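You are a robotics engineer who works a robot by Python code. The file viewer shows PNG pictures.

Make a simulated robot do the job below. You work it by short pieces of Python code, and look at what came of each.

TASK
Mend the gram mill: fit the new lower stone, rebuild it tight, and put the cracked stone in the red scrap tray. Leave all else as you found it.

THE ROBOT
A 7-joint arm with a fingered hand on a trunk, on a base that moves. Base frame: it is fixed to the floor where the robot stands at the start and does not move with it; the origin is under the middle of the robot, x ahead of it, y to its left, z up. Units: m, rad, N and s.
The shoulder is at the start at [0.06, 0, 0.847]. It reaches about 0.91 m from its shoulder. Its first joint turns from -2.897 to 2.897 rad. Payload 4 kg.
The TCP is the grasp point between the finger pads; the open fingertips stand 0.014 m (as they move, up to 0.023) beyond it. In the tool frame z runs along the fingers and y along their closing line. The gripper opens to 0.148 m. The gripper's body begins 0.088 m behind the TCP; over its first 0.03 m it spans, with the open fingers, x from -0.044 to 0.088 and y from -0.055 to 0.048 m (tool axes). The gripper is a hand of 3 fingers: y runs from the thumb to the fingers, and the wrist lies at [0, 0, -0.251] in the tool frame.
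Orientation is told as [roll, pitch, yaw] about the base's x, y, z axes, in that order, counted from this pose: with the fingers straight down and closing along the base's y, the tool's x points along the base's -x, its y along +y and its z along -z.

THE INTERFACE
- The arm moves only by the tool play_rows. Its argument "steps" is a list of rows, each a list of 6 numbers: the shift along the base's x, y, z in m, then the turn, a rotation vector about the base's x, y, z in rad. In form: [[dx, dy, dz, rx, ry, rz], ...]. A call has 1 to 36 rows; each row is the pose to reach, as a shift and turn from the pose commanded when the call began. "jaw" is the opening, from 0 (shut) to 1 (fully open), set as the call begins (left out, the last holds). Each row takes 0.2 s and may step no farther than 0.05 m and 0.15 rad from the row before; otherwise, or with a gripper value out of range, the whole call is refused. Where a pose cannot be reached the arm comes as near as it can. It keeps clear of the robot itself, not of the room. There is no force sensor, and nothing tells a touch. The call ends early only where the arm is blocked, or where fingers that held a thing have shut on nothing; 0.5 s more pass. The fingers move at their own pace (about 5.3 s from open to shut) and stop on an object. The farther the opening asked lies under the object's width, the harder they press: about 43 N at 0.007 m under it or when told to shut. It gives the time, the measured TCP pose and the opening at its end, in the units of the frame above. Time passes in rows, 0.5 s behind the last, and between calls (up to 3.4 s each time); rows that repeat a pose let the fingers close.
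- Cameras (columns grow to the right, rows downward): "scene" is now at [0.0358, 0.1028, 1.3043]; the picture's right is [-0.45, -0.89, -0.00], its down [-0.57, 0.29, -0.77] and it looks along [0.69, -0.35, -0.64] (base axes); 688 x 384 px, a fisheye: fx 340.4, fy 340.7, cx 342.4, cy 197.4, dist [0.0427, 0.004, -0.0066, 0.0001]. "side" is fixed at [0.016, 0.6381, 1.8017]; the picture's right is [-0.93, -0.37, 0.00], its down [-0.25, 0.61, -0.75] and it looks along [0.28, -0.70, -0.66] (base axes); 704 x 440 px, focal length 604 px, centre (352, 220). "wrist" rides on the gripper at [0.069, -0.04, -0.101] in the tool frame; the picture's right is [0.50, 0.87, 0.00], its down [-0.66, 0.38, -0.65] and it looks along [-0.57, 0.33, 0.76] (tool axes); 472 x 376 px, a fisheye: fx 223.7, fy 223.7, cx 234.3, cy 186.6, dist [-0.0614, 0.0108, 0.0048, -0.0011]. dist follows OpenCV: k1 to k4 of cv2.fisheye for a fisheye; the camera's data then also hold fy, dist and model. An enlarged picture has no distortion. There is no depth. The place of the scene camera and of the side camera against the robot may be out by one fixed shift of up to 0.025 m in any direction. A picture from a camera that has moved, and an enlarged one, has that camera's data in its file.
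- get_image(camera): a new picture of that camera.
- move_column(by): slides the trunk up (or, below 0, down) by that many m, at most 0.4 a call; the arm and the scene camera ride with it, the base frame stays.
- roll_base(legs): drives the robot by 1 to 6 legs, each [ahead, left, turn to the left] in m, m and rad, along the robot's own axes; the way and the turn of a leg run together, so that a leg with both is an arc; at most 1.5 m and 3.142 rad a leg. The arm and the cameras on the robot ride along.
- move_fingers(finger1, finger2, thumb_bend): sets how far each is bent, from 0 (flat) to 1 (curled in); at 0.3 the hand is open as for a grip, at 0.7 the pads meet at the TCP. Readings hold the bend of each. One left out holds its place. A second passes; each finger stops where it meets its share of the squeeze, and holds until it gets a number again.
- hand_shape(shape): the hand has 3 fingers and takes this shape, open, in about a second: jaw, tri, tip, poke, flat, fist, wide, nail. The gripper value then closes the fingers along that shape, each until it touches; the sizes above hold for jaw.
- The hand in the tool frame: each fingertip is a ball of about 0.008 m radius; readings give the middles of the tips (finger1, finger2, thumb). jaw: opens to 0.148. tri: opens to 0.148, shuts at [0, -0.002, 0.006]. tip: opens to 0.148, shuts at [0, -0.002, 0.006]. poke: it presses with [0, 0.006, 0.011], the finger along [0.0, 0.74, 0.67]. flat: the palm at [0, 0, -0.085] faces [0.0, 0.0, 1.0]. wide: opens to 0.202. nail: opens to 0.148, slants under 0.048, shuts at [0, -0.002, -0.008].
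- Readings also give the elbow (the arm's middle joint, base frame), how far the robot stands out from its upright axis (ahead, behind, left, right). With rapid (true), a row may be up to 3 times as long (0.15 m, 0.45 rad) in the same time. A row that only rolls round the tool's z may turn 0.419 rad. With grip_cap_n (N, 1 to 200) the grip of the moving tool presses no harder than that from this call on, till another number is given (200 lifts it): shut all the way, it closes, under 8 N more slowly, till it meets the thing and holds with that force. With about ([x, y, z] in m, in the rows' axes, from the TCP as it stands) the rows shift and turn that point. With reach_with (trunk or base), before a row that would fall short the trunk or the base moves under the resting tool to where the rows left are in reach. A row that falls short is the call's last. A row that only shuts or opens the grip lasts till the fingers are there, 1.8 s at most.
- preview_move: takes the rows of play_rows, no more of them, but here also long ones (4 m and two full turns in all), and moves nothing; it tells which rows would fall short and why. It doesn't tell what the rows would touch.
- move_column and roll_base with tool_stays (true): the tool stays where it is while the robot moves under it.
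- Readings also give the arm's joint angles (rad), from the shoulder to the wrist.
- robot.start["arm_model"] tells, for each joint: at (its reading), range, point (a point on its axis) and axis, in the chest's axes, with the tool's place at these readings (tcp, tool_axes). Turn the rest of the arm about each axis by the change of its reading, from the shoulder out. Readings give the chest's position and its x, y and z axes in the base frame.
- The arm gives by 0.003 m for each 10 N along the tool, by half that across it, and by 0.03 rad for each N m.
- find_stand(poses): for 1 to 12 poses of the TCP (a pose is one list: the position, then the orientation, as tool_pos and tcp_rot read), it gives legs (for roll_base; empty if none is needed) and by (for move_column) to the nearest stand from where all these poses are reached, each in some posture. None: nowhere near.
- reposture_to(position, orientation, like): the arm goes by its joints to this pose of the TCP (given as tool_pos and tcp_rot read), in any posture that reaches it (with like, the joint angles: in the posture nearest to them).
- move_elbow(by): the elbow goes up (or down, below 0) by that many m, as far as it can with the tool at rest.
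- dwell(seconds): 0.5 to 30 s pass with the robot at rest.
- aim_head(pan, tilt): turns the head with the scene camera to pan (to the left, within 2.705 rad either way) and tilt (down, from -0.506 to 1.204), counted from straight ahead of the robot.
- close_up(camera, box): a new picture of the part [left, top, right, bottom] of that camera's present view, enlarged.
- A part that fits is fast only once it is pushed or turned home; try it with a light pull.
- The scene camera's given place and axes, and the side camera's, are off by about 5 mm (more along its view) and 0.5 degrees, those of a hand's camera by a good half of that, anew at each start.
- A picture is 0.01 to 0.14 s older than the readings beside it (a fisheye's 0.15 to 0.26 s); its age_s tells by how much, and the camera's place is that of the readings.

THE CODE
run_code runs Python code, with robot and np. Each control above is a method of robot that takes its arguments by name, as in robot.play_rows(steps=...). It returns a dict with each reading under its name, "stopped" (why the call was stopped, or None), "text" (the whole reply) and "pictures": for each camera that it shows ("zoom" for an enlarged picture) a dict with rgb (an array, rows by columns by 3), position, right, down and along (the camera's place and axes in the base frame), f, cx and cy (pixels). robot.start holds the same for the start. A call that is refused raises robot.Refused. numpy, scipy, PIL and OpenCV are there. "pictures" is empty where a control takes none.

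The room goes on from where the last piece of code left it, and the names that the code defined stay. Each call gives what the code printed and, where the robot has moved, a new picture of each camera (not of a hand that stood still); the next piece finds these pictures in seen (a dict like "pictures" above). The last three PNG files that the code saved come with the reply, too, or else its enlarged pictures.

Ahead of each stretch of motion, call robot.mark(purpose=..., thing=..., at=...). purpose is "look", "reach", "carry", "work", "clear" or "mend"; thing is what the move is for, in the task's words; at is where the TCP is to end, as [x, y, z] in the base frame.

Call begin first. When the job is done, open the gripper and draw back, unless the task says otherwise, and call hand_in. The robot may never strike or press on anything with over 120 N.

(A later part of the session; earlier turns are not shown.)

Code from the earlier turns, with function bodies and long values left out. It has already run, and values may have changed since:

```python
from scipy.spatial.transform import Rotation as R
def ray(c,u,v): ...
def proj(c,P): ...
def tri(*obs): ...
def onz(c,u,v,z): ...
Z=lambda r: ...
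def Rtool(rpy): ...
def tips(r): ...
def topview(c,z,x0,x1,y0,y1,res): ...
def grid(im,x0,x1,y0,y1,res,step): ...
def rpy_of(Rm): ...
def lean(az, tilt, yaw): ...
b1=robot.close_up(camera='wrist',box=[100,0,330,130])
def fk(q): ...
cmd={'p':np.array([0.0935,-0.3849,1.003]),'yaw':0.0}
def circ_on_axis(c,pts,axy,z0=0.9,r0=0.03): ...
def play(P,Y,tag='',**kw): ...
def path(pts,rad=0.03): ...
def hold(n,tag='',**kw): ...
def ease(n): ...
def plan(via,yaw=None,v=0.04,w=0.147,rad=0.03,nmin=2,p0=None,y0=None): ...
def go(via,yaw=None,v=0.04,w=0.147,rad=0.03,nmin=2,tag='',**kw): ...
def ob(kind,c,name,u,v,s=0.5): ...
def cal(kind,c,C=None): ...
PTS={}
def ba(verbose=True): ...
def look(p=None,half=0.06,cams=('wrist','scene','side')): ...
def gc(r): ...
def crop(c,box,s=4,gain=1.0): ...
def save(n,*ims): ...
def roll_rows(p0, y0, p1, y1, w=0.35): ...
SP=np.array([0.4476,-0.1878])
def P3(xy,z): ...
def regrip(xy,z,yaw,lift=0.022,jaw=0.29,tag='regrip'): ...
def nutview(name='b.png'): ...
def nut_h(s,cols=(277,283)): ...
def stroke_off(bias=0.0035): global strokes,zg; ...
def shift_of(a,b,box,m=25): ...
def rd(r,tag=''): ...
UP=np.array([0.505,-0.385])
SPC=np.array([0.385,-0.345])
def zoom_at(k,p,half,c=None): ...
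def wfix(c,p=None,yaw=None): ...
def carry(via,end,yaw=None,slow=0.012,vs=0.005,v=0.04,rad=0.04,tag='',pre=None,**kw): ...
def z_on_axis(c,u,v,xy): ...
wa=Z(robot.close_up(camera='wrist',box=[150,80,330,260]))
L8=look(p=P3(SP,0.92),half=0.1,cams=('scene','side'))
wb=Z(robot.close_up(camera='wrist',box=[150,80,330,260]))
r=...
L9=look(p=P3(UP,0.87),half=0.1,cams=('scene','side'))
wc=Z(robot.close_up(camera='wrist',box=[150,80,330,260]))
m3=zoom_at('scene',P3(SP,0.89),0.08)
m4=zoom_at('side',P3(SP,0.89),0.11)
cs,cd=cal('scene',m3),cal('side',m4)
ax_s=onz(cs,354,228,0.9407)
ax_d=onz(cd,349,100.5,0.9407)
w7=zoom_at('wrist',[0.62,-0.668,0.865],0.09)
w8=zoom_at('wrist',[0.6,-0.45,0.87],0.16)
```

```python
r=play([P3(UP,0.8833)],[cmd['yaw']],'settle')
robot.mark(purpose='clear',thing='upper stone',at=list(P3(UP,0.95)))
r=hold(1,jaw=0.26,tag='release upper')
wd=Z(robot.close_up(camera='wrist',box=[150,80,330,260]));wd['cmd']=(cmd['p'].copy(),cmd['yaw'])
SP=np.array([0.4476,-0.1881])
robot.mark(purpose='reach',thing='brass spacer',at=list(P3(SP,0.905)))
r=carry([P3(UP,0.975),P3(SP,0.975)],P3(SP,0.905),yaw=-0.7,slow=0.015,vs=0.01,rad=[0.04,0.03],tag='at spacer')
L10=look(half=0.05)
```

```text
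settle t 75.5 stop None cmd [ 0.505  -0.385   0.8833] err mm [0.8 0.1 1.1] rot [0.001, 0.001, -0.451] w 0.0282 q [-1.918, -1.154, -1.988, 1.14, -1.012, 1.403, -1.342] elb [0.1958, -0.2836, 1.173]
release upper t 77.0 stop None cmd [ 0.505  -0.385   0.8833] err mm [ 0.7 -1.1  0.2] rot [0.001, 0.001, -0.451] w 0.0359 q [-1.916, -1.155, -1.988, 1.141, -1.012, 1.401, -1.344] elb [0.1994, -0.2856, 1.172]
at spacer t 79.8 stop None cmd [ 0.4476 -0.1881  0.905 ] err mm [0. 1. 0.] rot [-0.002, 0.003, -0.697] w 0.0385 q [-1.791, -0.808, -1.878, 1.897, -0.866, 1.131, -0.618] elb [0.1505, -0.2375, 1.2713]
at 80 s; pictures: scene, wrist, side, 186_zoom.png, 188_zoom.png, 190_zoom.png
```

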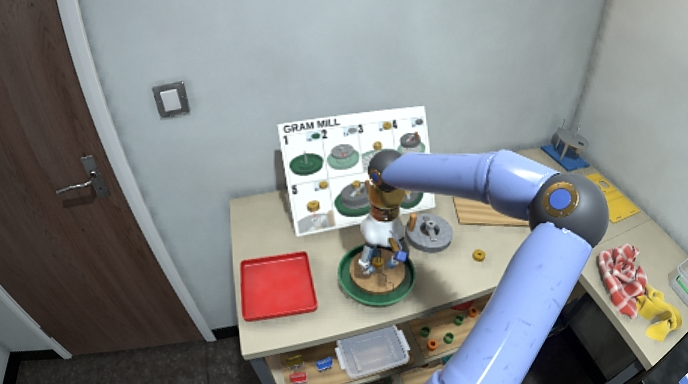

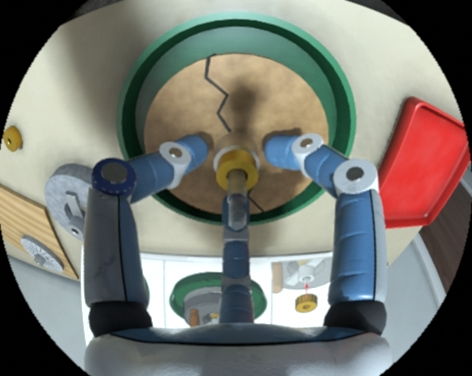

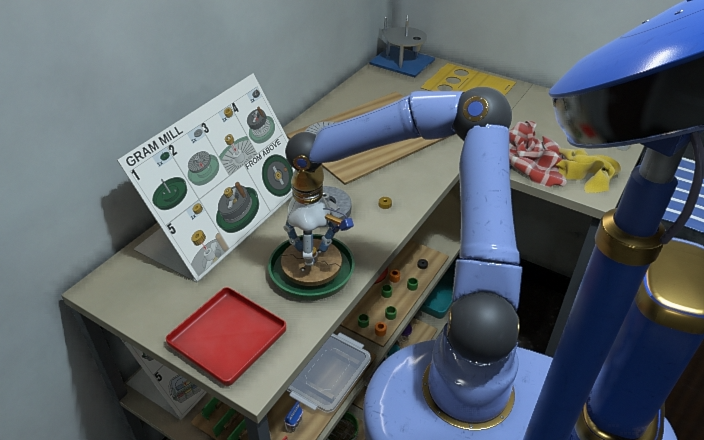

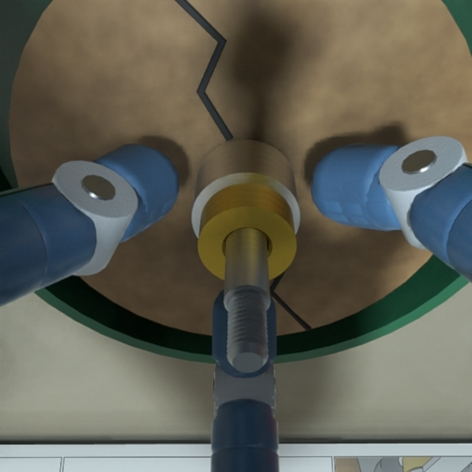

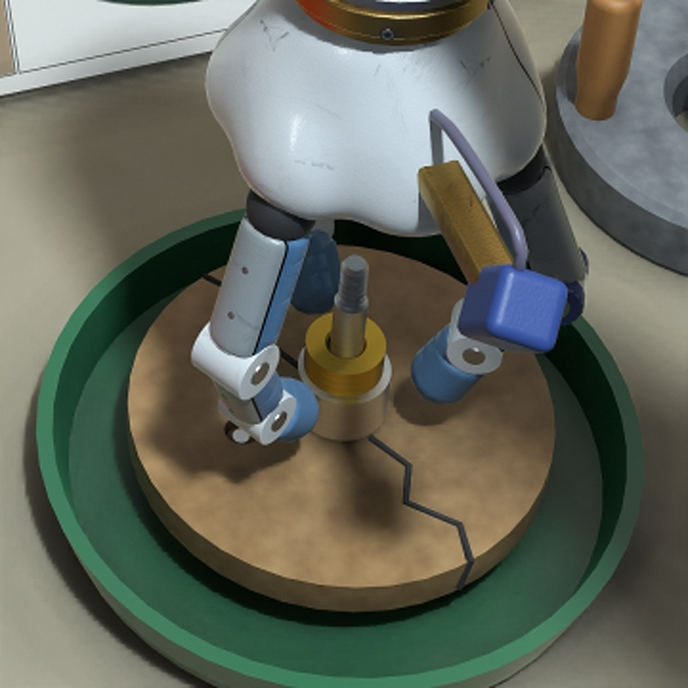

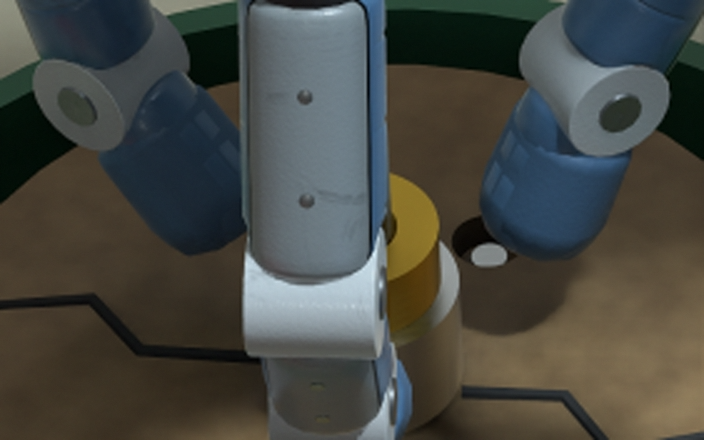

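```python
r=hold(1,jaw=0.08,grip_cap_n=9,tag='grip spacer');print(gc(r),r['fingertips'])
WB=[190,115,290,215]
def wz(box=None):
    z=Z(robot.close_up(camera='wrist',box=box or WB));z['cmd']=(cmd['p'].copy(),cmd['yaw']);return z
wa=wz()
robot.mark(purpose='carry',thing='brass spacer',at=list(P3(SPC,0.8522)))
if 0.017<r['gripper_width']<0.029:
    r=go([P3(SP,0.962)],v=0.012,tag='lift spacer');print(gc(r),r['fingertips'])
wb=wz();wsp_ref=wb
L11=look(p=P3(SP,0.93),half=0.08,cams=('scene',))
save('a.png',wa['rgb'],wb['rgb']);save('b.png',L11['scene']['rgb'])
```

```text
grip spacer t 80.9 stop None cmd [ 0.4476 -0.1881  0.905 ] err mm [0.  1.  0.5] rot [-0.002, 0.001, -0.697] w 0.0224 q [-1.789, -0.806, -1.876, 1.897, -0.866, 1.131, -0.62] elb [0.1459, -0.2371, 1.2729]
(array([0.0005, 0.0006]), np.float64(0.01731456034929295)) [[0.0155, 0.0085, 0.0047], [-0.0156, 0.0083, 0.005], [0.001, -0.0165, 0.005]]
lift spacer t 82.8 stop None cmd [ 0.4476 -0.1881  0.962 ] err mm [-0.2 -0.8  0.3] rot [-0.002, 0.001, -0.697] w 0.0224 q [-1.738, -0.742, -1.775, 1.822, -0.771, 1.251, -0.681] elb [0.1351, -0.2235, 1.291]
(array([ 0.0007, -0.0001]), np.float64(0.01697401973443941)) [[0.0145, 0.0082, 0.0055], [-0.0156, 0.0083, 0.005], [0.001, -0.0165, 0.005]]
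at 83 s; pictures: scene, wrist, side, a.png, b.png
```

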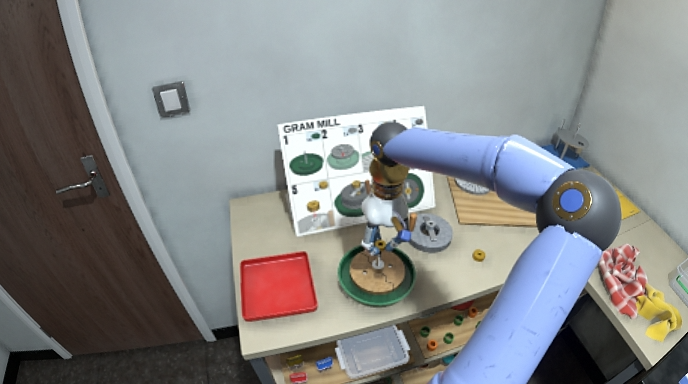

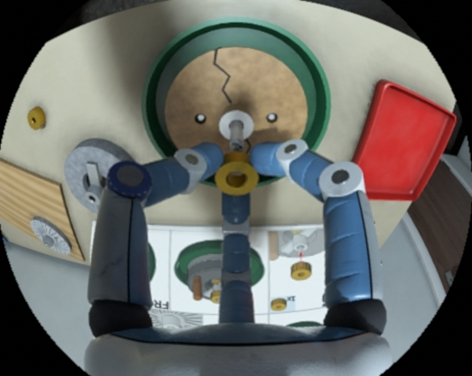

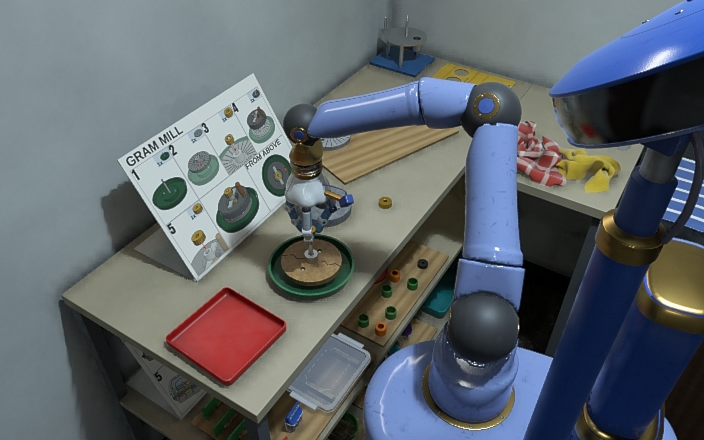

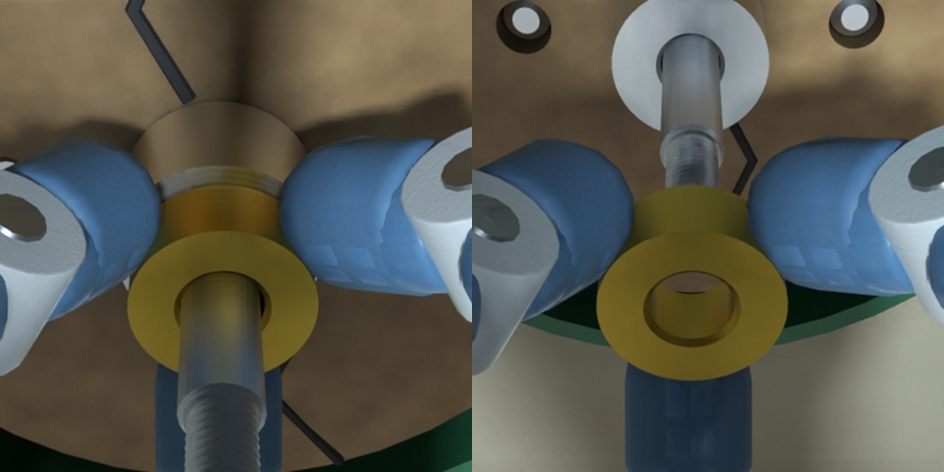

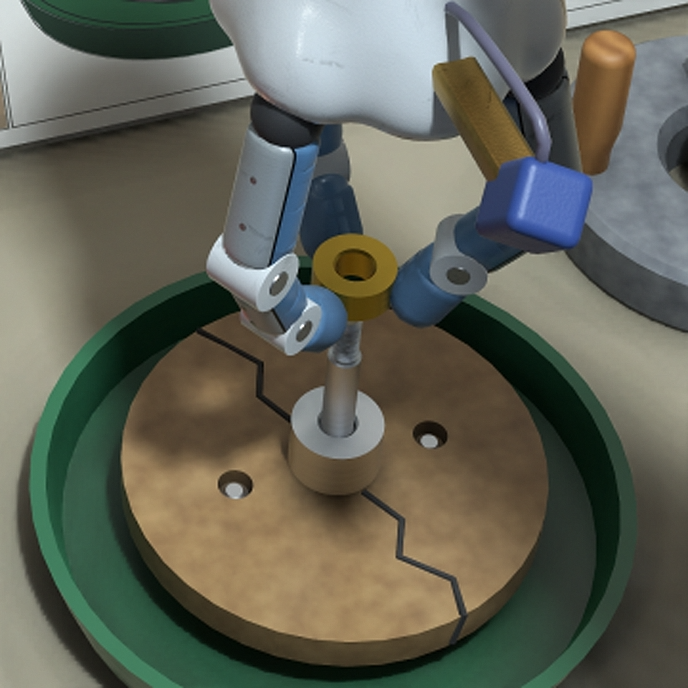

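```python
wref=wz([175,85,305,215])
r=carry([P3(SPC,0.958)],P3(SPC,0.8524),slow=0.012,vs=0.005,rad=[0.07],tag='spacer down')
L12=look(half=0.05)
```

```text
spacer down t 85.5 stop None cmd [ 0.385  -0.345   0.8524] err mm [-0.6 -1.1  1.3] rot [-0.002, 0.001, -0.697] w 0.0232 q [-1.546, -0.988, -1.963, 1.756, -1.012, 1.147, -0.956] elb [0.0869, -0.2901, 1.2222]
at 85 s; pictures: scene, wrist, side, 202_zoom.png, 204_zoom.png, 206_zoom.png
```

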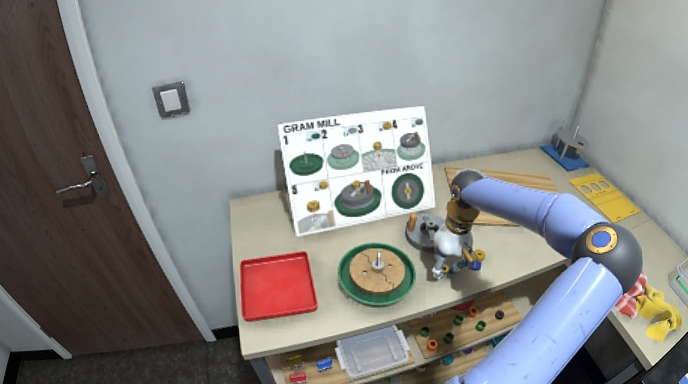

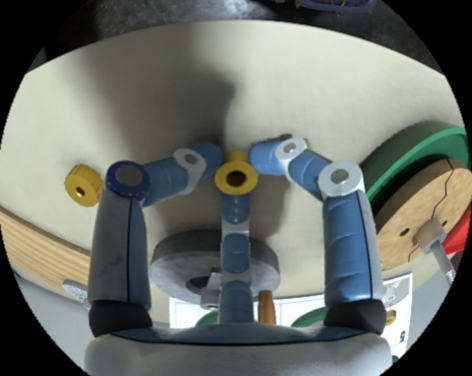

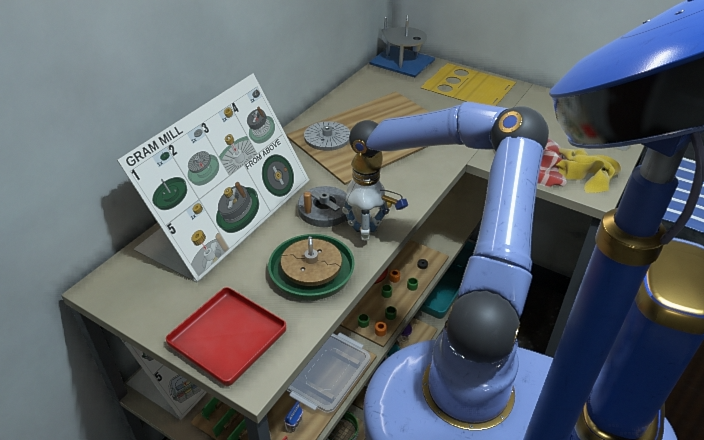

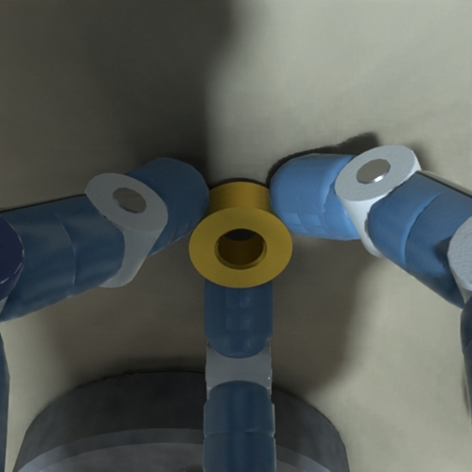

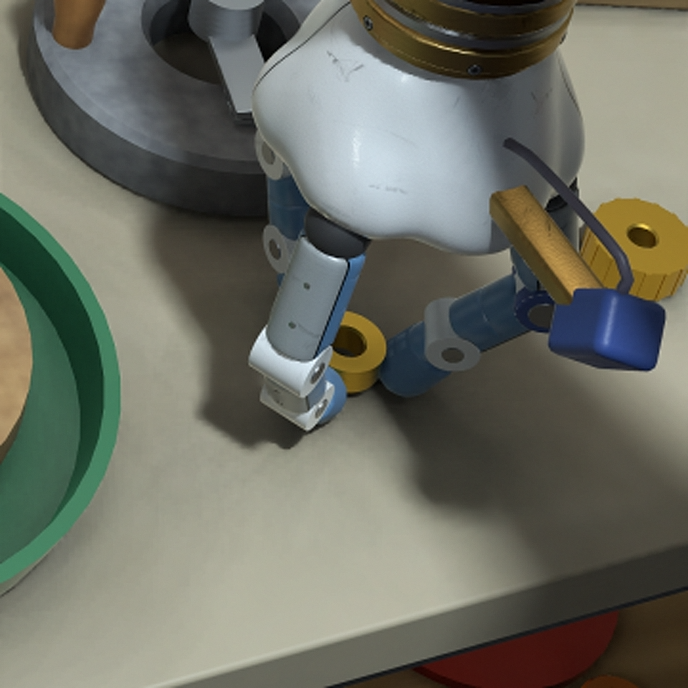

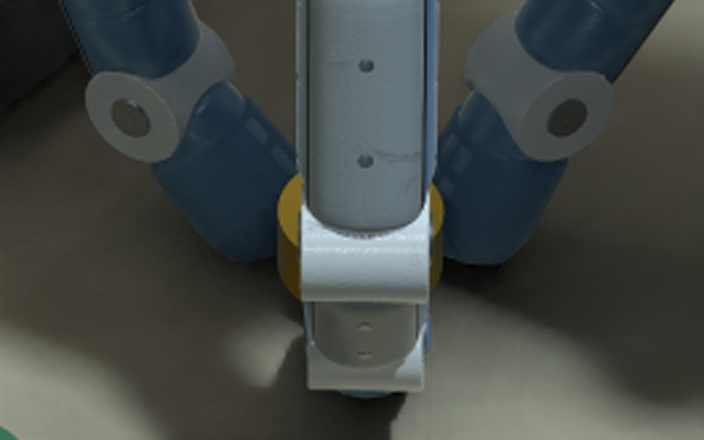

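```python
tr1=zoom_at('scene',[0.53,0.035,0.85],0.14);tr2=zoom_at('side',[0.53,0.035,0.85],0.18)
ns1=zoom_at('side',[0.62,-0.668,0.865],0.09)
robot.mark(purpose='clear',thing='brass spacer',at=list(P3(SPC,0.9)))
r=hold(1,jaw=0.22,tag='release spacer')
wsp=wz()
robot.mark(purpose='reach',thing='cracked stone',at=list(P3(SP,0.891)))
r=carry([P3(SPC,0.975),P3(SP,0.975)],P3(SP,0.891),slow=0.015,vs=0.008,rad=[0.06,0.03],jaw=0.27,tag='at cracked')
wa=wz([175,85,305,215])
r=hold(1,jaw=0.1,grip_cap_n=20,tag='grip cracked');print(gc(r),r['fingertips'])
wb=wz([175,85,305,215]);wcr_ref=wb
save('a.png',wa['rgb'],wb['rgb']);save('b.png',tr1['rgb']);save('c.png',tr2['rgb'])
```

```text
release spacer t 86.8 stop None cmd [ 0.385  -0.345   0.8524] err mm [-0.6 -1.1  1. ] rot [-0.002, 0.001, -0.697] w 0.0329 q [-1.546, -0.986, -1.963, 1.758, -1.012, 1.145, -0.956] elb [0.0869, -0.2901, 1.2222]
at cracked t 89.7 stop None cmd [ 0.4476 -0.1881  0.891 ] err mm [-0.3  0.2  0. ] rot [-0.002, 0.001, -0.697] w 0.0404 q [-1.801, -0.826, -1.902, 1.909, -0.89, 1.107, -0.604] elb [0.1518, -0.2398, 1.2666]
grip cracked t 90.8 stop None cmd [ 0.4476 -0.1881  0.891 ] err mm [ 0.2  0.  -0.5] rot [-0.002, 0.001, -0.697] w 0.0262 q [-1.803, -0.826, -1.902, 1.909, -0.892, 1.105, -0.602] elb [0.1518, -0.2398, 1.2666]
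(array([ 0.0006, -0.0004]), np.float64(0.01910174209759466)) [[0.0158, 0.0096, 0.0048], [-0.0171, 0.01, 0.0046], [-0.0002, -0.019, 0.0053]]
at 91 s; pictures: scene, wrist, side, a.png, b.png, c.png
```

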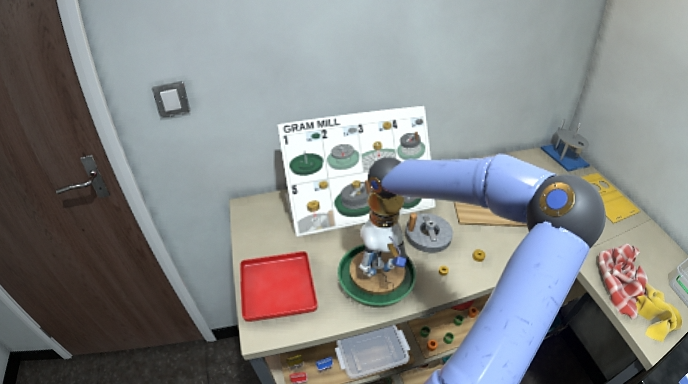

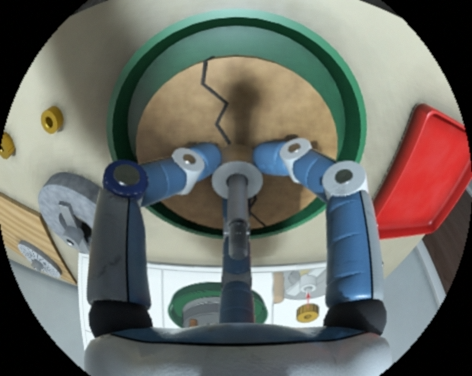

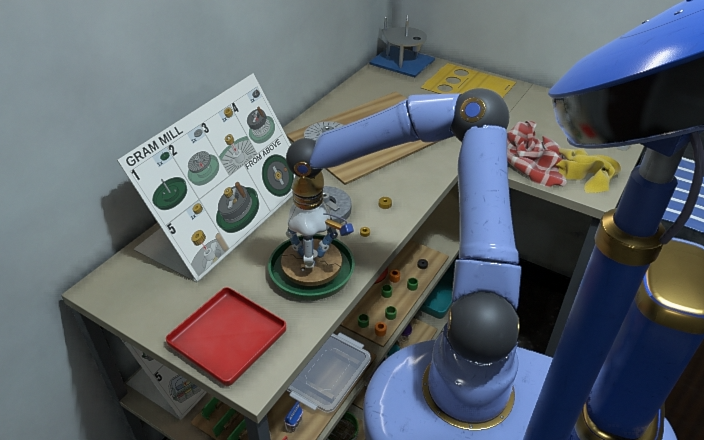

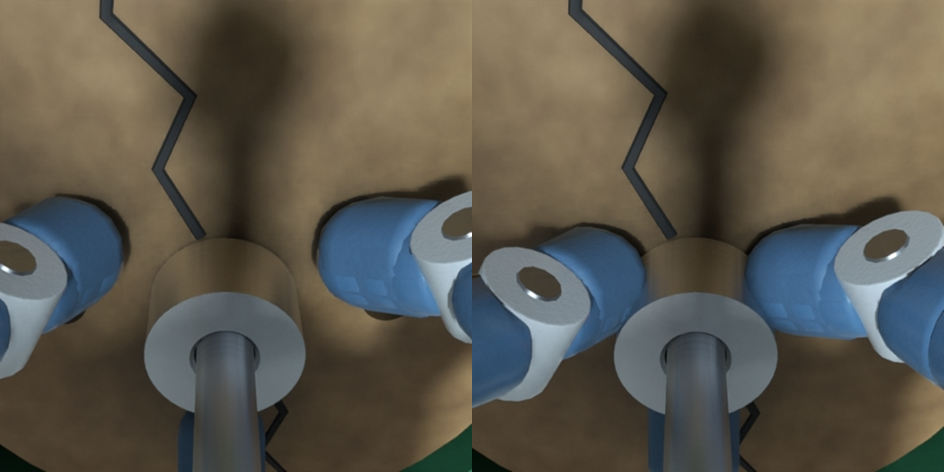

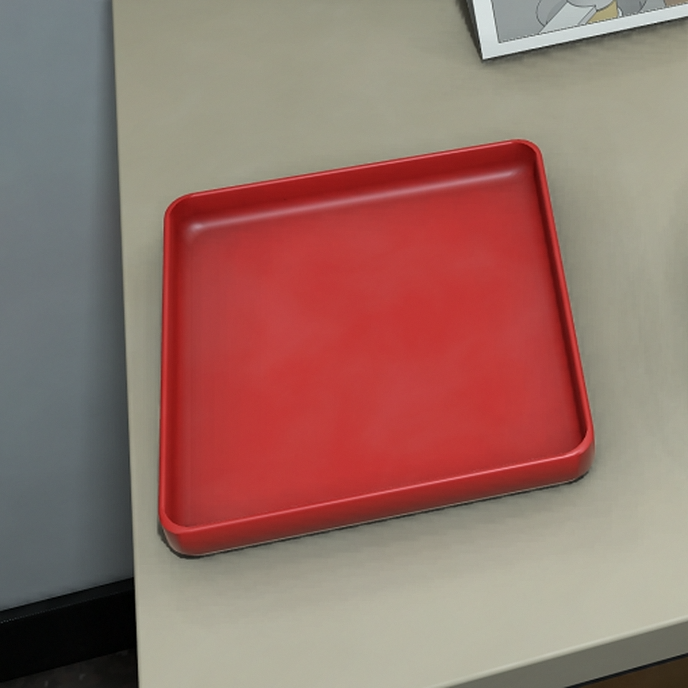

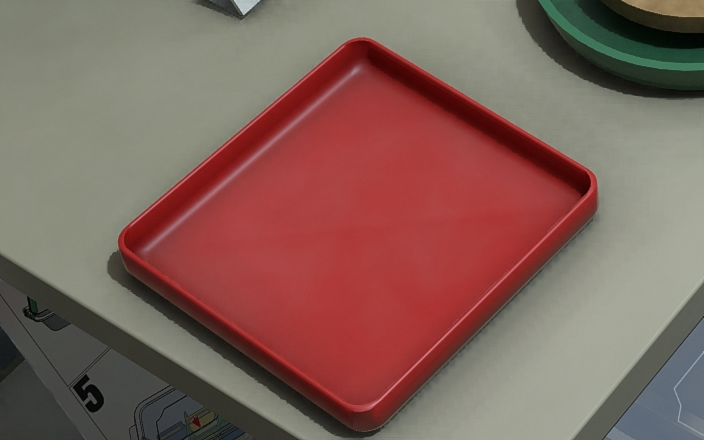

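```python
cs,cd=cal('scene',tr1),cal('side',tr2)
C=[]
for a,b in (((170,200),(118,240)),((536,144),(361,37)),((589,448),(598,180)),((166,528),(361,412))):
    p=tri((cs,*a),(cd,*b));C.append(p[0]);print(p)
TR=np.mean(C,0);print(TR)
robot.mark(purpose='carry',thing='cracked stone',at=list(P3(TR,0.872)))
zs=[0.894,0.898,0.903,0.91,0.919,0.929,0.939,0.949,0.959,0.968,0.974,0.976]
r=play([P3(SP,z) for z in zs],[cmd['yaw']]*len(zs),'lift cracked');print(gc(r),r['fingertips'])
wcr_up=wz([175,85,305,215]);wcr_up2=wz([110,0,360,250])
L13=look(p=P3(SP,0.91),half=0.13,cams=('scene','side'))
save('a.png',wcr_up['rgb'],wcr_up2['rgb']);save('b.png',L13['scene']['rgb']);save('c.png',L13['side']['rgb'])
```

```text
(array([0.622 , 0.0959, 0.8639]), [6.44387066562399e-05, 6.443870665625831e-05])
(array([ 0.5844, -0.0649,  0.8589]), [0.0004350860038657769, 0.0004350860038658234])
(array([ 0.4256, -0.0241,  0.8617]), [0.0005559203939612426, 0.0005559203939613092])
(array([0.4657, 0.1344, 0.8614]), [2.19606326973533e-05, 2.1960632697299615e-05])
[0.5244 0.0353 0.8615]
lift cracked t 93.5 stop None cmd [ 0.4476 -0.1881  0.976 ] err mm [0.3 0.  0.4] rot [-0.002, 0.001, -0.697] w 0.026 q [-1.73, -0.728, -1.752, 1.799, -0.752, 1.283, -0.695] elb [0.1316, -0.2211, 1.2945]
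(array([ 0.0003, -0.0006]), np.float64(0.018767991550266167)) [[0.0157, 0.009, 0.0054], [-0.0161, 0.0104, 0.0053], [-0.0002, -0.019, 0.0053]]
at 94 s; pictures: scene, wrist, side, a.png, b.png, c.png
```

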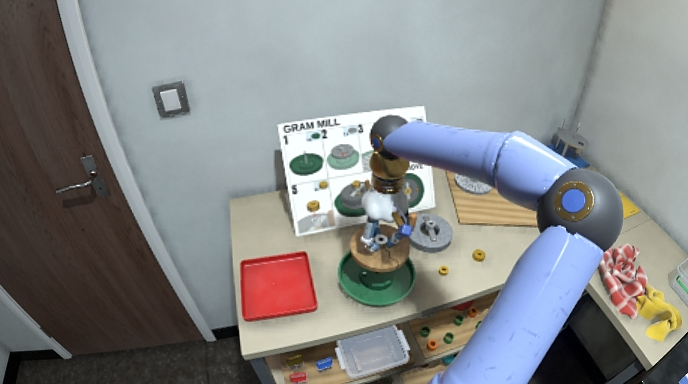

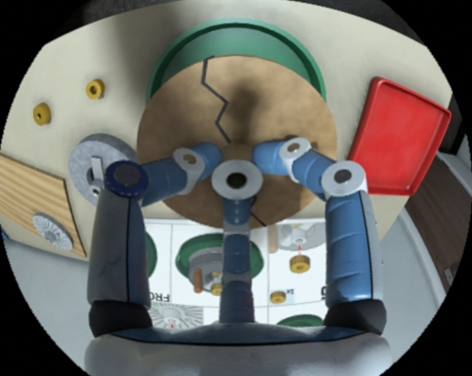

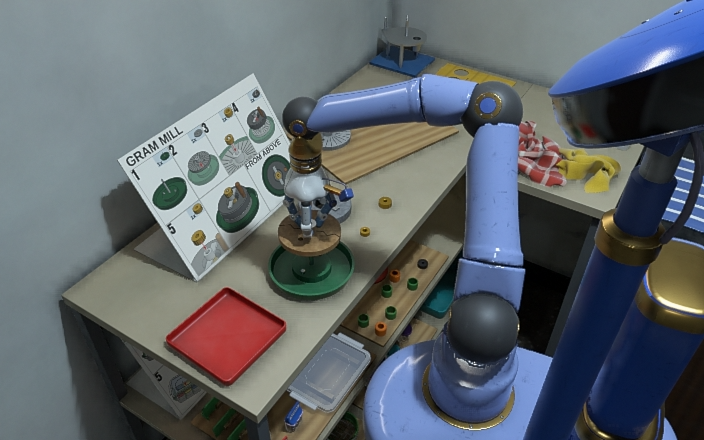

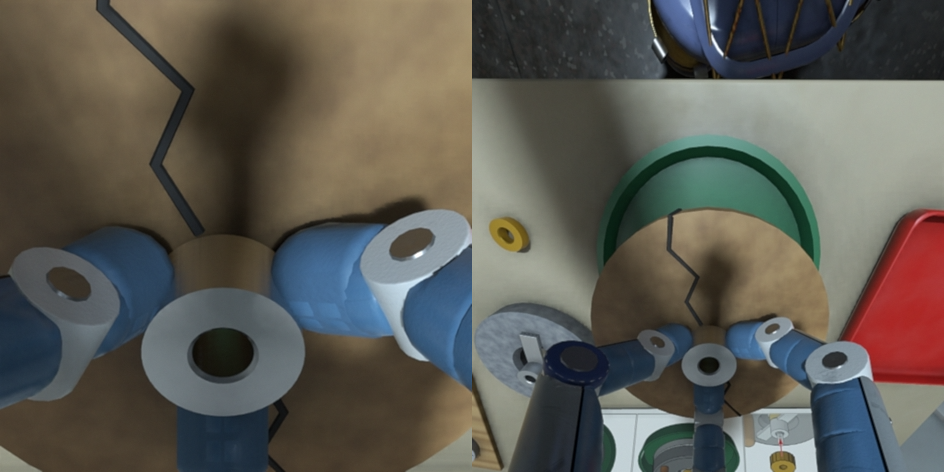

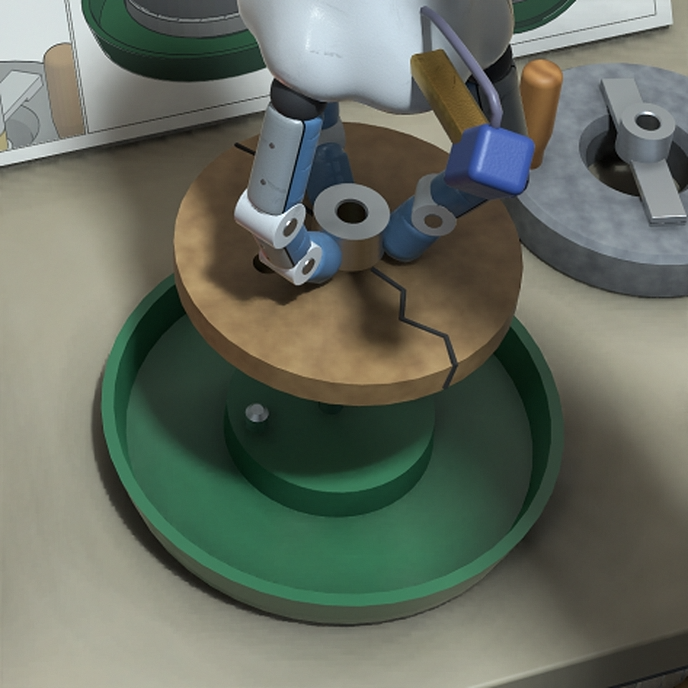

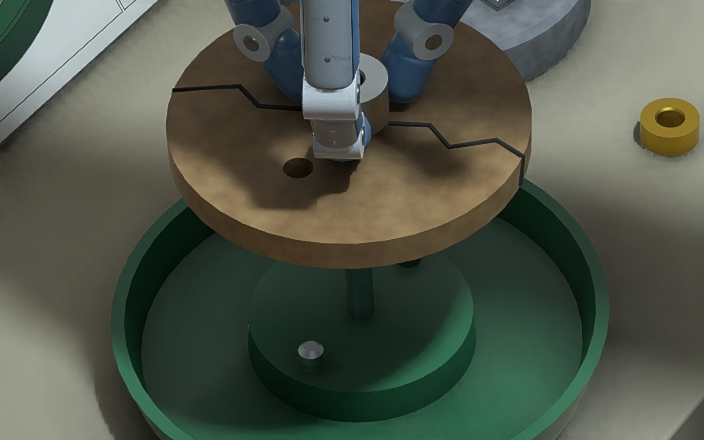

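```python
TRxy=np.array([0.524,0.036])
r=carry([[0.47,-0.12,0.987],P3(TRxy,0.975)],P3(TRxy,0.8705),v=0.035,slow=0.014,vs=0.005,rad=[0.03,0.07],tag='cracked down')
L14=look(p=P3(TRxy,0.85),half=0.12,cams=('scene','side'))
wa=wz([175,85,305,215])
m5=zoom_at('scene',P3(SP,0.89),0.08);m6=zoom_at('side',P3(SP,0.89),0.11)
save('a.png',crop(wa,(0,0,472,440),1),L14['side']['rgb']);save('b.png',m5['rgb']);save('c.png',m6['rgb'])
```

```text
cracked down t 96.6 stop None cmd [0.524  0.036  0.8705] err mm [-0.6  0.2  0.2] rot [-0.003, 0.001, -0.697] w 0.026 q [-2.456, -0.869, -2.033, 1.78, -0.881, 1.087, -0.131] elb [0.288, -0.1441, 1.252]
at 97 s; pictures: scene, wrist, side, a.png, b.png, c.png
```

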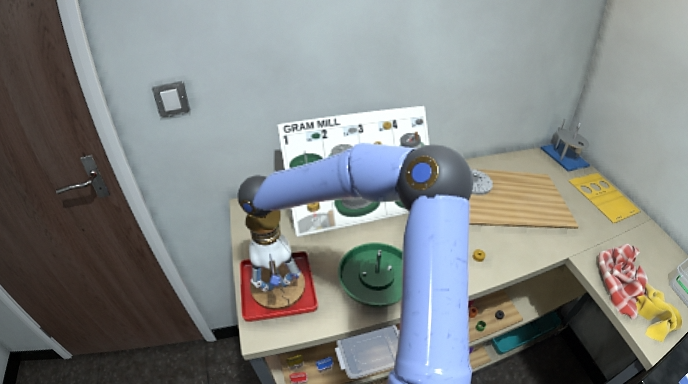

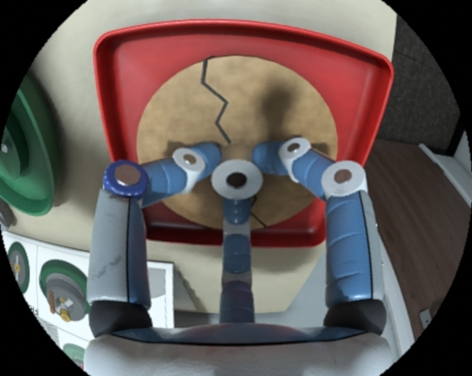

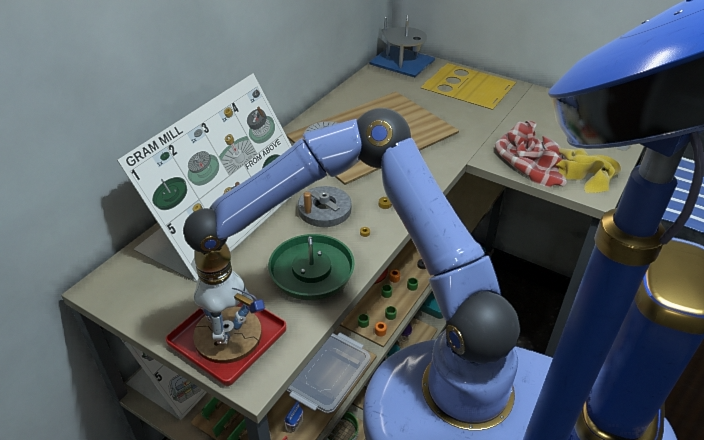

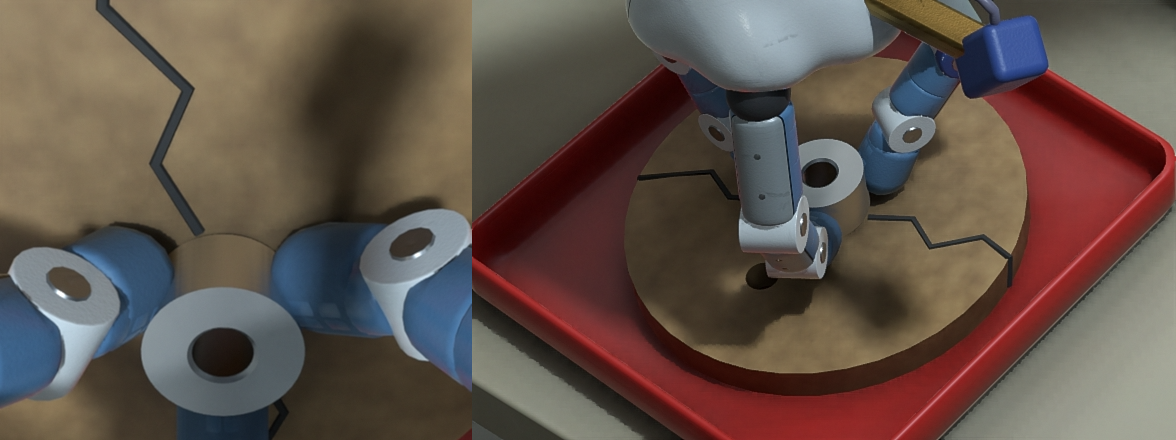

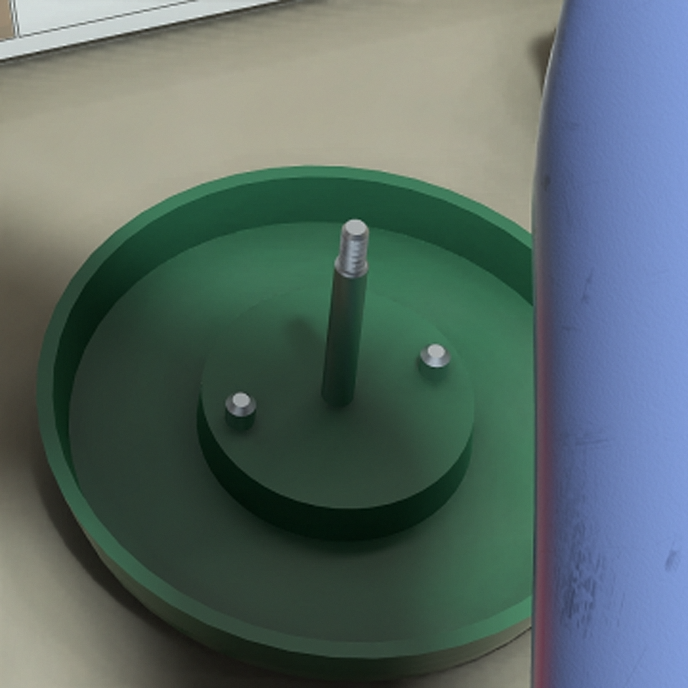

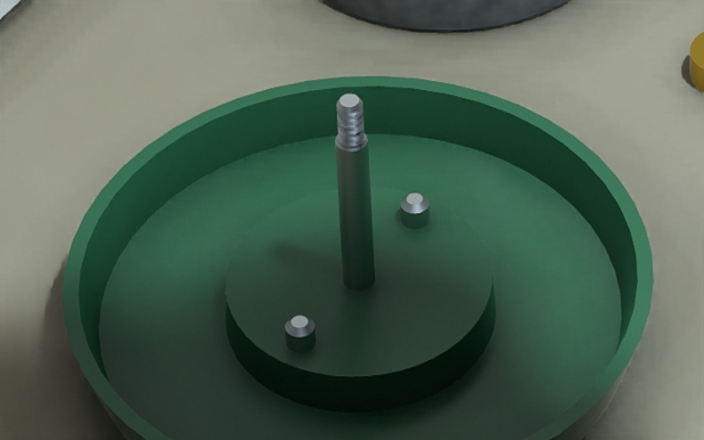

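```python
r=play([P3(TRxy,0.8686)],[cmd['yaw']],'settle')
wb=wz([175,85,305,215])
robot.mark(purpose='clear',thing='cracked stone',at=[0.51,0.0,0.985])
r=hold(1,jaw=0.29,tag='release cracked')
wc=wz([175,85,305,215])
r=go([P3(TRxy,0.95),[0.505,-0.01,0.99]],rad=0.04,tag='up')
print(r['stands out'],r['robot x, y, heading'])
print(robot.find_stand(poses=[[0.62,-0.668,0.877,0,0,-0.7],[0.4476,-0.188,0.9,0,0,-0.7],[0.385,-0.345,0.852,0,0,-0.7]])['text'])
print('rail corner',tri((cal('wrist',Z(b1)),347,378),(cal('wrist',wcr_up2),250,70)))
save('a.png',wa['rgb'],wb['rgb'],wc['rgb'])
e1=Z(robot.close_up(camera='scene',box=[255,310,355,384]));e2=Z(robot.close_up(camera='side',box=[330,170,550,400]))
save('b.png',e2['rgb'])
e3=wz([130,0,340,100]);save('c.png',e3['rgb'])
```

```text
settle t 97.1 stop None cmd [0.524  0.036  0.8686] err mm [-0.7  0.   1.9] rot [-0.003, 0.001, -0.697] w 0.0261 q [-2.456, -0.869, -2.035, 1.78, -0.883, 1.086, -0.131] elb [0.288, -0.1441, 1.252]
release cracked t 98.6 stop None cmd [0.524  0.036  0.8686] err mm [ 1.3 -0.4  1.7] rot [-0.002, 0.001, -0.697] w 0.0433 q [-2.456, -0.871, -2.035, 1.782, -0.883, 1.084, -0.129] elb [0.288, -0.1441, 1.252]
up t 100.1 stop None cmd [ 0.505 -0.01   0.99 ] err mm [1.3 0.  0.1] rot [0.0, 0.001, -0.697] w 0.0429 q [-2.217, -0.686, -1.827, 1.721, -0.689, 1.295, -0.333] elb [0.2225, -0.1573, 1.3006]
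[0.575, 0.286, 0.309, 0.264] [-0.0004, 0.0008, -0.0]
legs: [[0.0, -0.375, 0.0], [0.0, 0.0, -0.262]]
by: 0.1
rail corner (array([ 0.2211, -0.1144,  0.2629]), [0.0026270456435130247, 0.0026270456435129796])
at 100 s; pictures: scene, wrist, side, a.png, b.png, c.png
```

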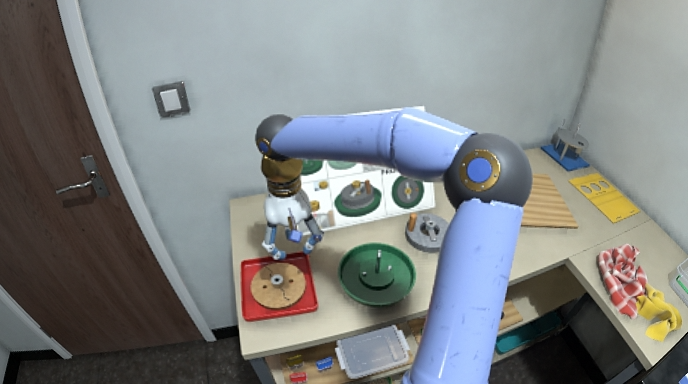

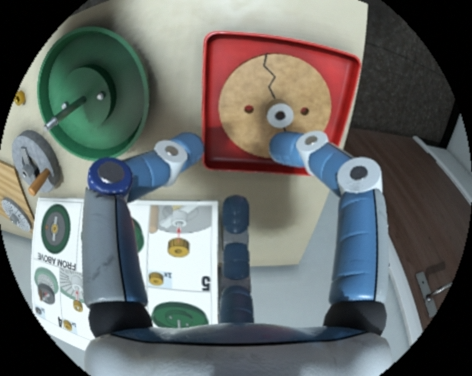

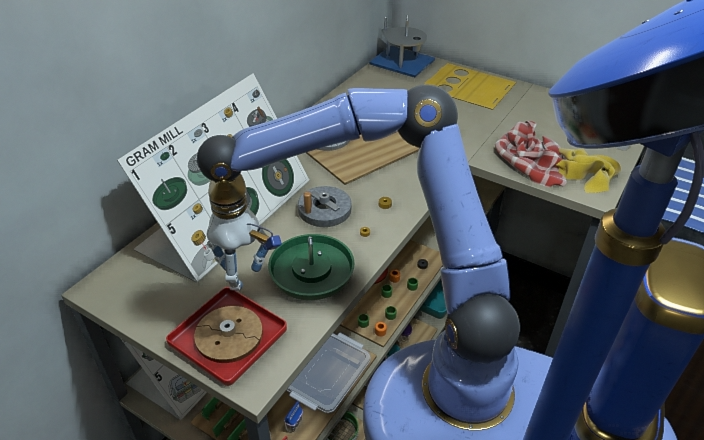

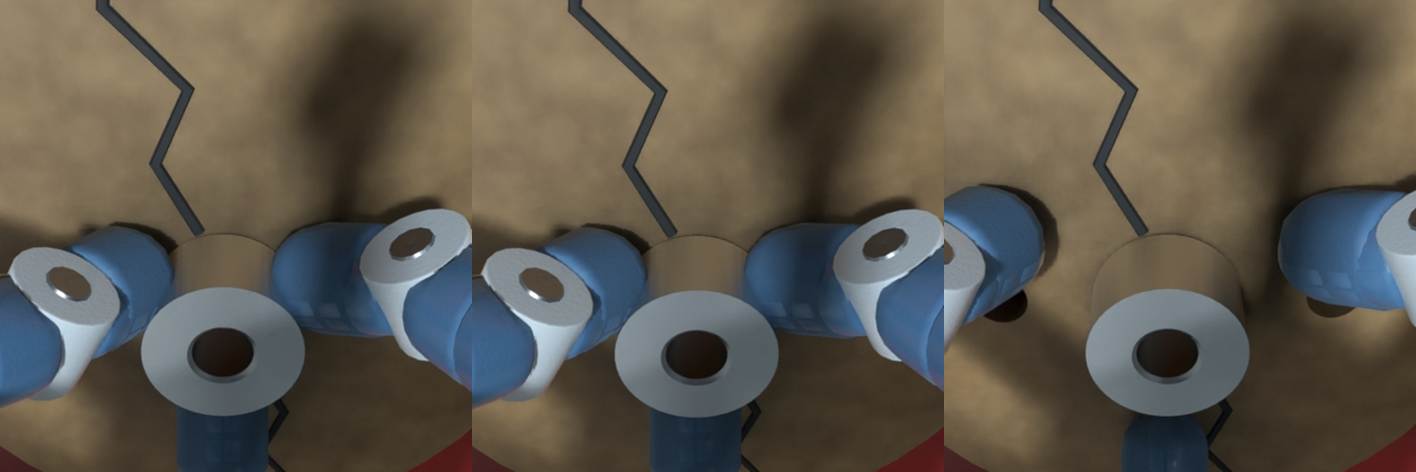

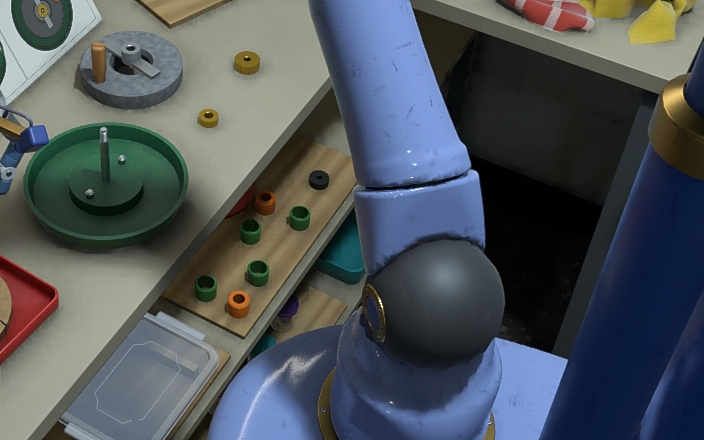

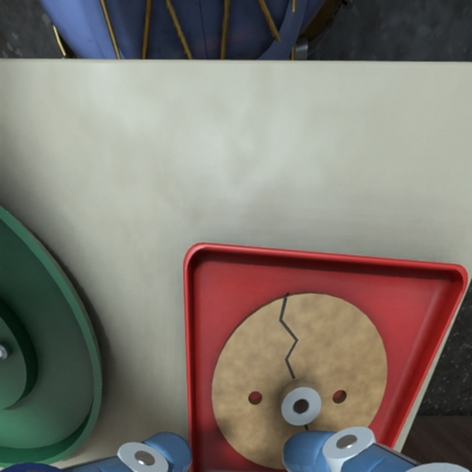

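```python
robot.mark(purpose='reach',thing='new lower stone',at=[0.62,-0.668,0.877])
p_before=cmd['p'].copy();y_before=cmd['yaw']
r=robot.roll_base(legs=[[0.0333,-0.371,-0.18]])
print(r['text'])
rb=r
```

```text
time: 102.7
tool_pos: [0.4943, -0.4715, 0.9894]
tcp_rot: [-0.003, 0.003, -0.878]
gripper_width: 0.0429
shape: jaw
bend: [0.58, 0.58, 0.59]
fingertips: [[0.0271, 0.0158, 0.0059], [-0.0269, 0.015, 0.0054], [0.0011, -0.0302, 0.0061]]
joint angles: [-2.217, -0.686, -1.827, 1.719, -0.689, 1.295, -0.333]
elbow: [0.1891, -0.5618, 1.303]
trunk travel left (down, up): [-0.483, 0.107]
robot x, y, heading: [0.0013, -0.371, -0.183]
stands out: [0.574, 0.308, 0.313, 0.302]
chest position: [-0.0012, -0.3694, 1.0472]
chest axes: [[0.9831, -0.1829, 0.0001], [0.1829, 0.9831, -0.0001], [-0.0001, 0.0001, 1.0]]
head pan, tilt: [-0.464, 0.689]
at 103 s; pictures: scene, wrist, side
```

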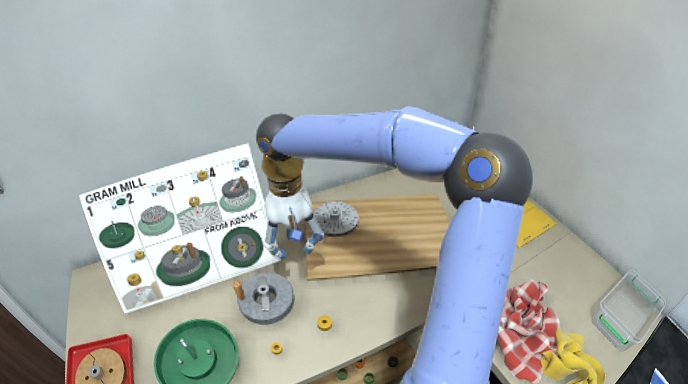

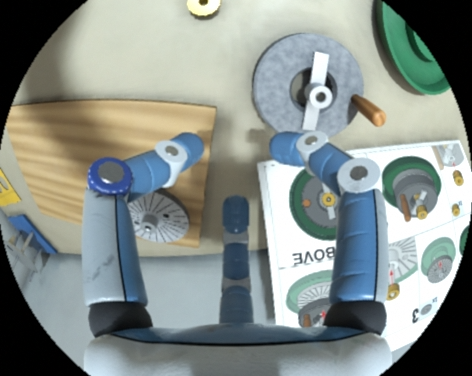

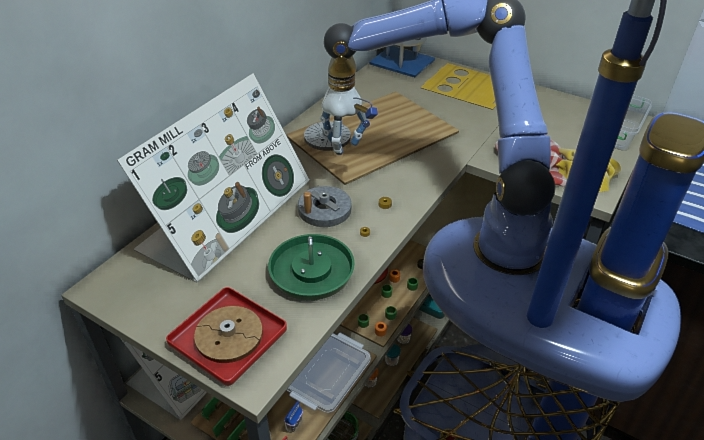

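```python
S3=seen['scene'];print(e1['position'],e1['right'],S3['position'],S3['right'])
th=np.arctan2(S3['right'][1],S3['right'][0])-np.arctan2(e1['right'][1],e1['right'][0]);Rz=R.from_rotvec([0,0,th]).as_matrix()
pn=Rz@(p_before-e1['position'])+S3['position'];print(th,pn)
cmd['p']=np.array([pn[0],pn[1],p_before[2]]);cmd['yaw']=y_before+th
print(seen['wrist']['position'],wfix(seen['wrist'],cmd['p'],cmd['yaw'])['position'])
n_s=zoom_at('scene',[0.62,-0.668,0.865],0.08);n_w=wz([115,175,205,265]);u_w=wz([260,50,400,230])
save('a.png',n_s['rgb']);save('b.png',n_w['rgb'],u_w['rgb'])
print(proj(cal('scene',n_s),[PTS['hub'],PTS['hole1'],PTS['hole2']]),proj(cal('wrist',wfix(n_w)),[PTS['hub'],PTS['hole1'],PTS['hole2']]),proj(cal('wrist',wfix(u_w)),[PTS['dot'],P3(UP,0.8865)]))
```

```text
[0.0363 0.103  1.5044] [-0.4481 -0.894   0.0002] [ 0.0537 -0.2751  1.5044] [-0.6041 -0.7969  0.    ]
-0.18400970182400123 [ 0.4938 -0.472   0.99  ]
[ 0.4202 -0.4447  1.0916] [ 0.4189 -0.4437  1.091 ]
[[350.9071 311.9855]
 [279.3877 384.9743]
 [422.8552 314.449 ]] [[208.4892 251.5817]
 [298.6149 192.143 ]
 [151.6765 230.5308]] [[153.7261 398.5956]
 [156.3512 201.0516]]
at 103 s; pictures: a.png, b.png
```

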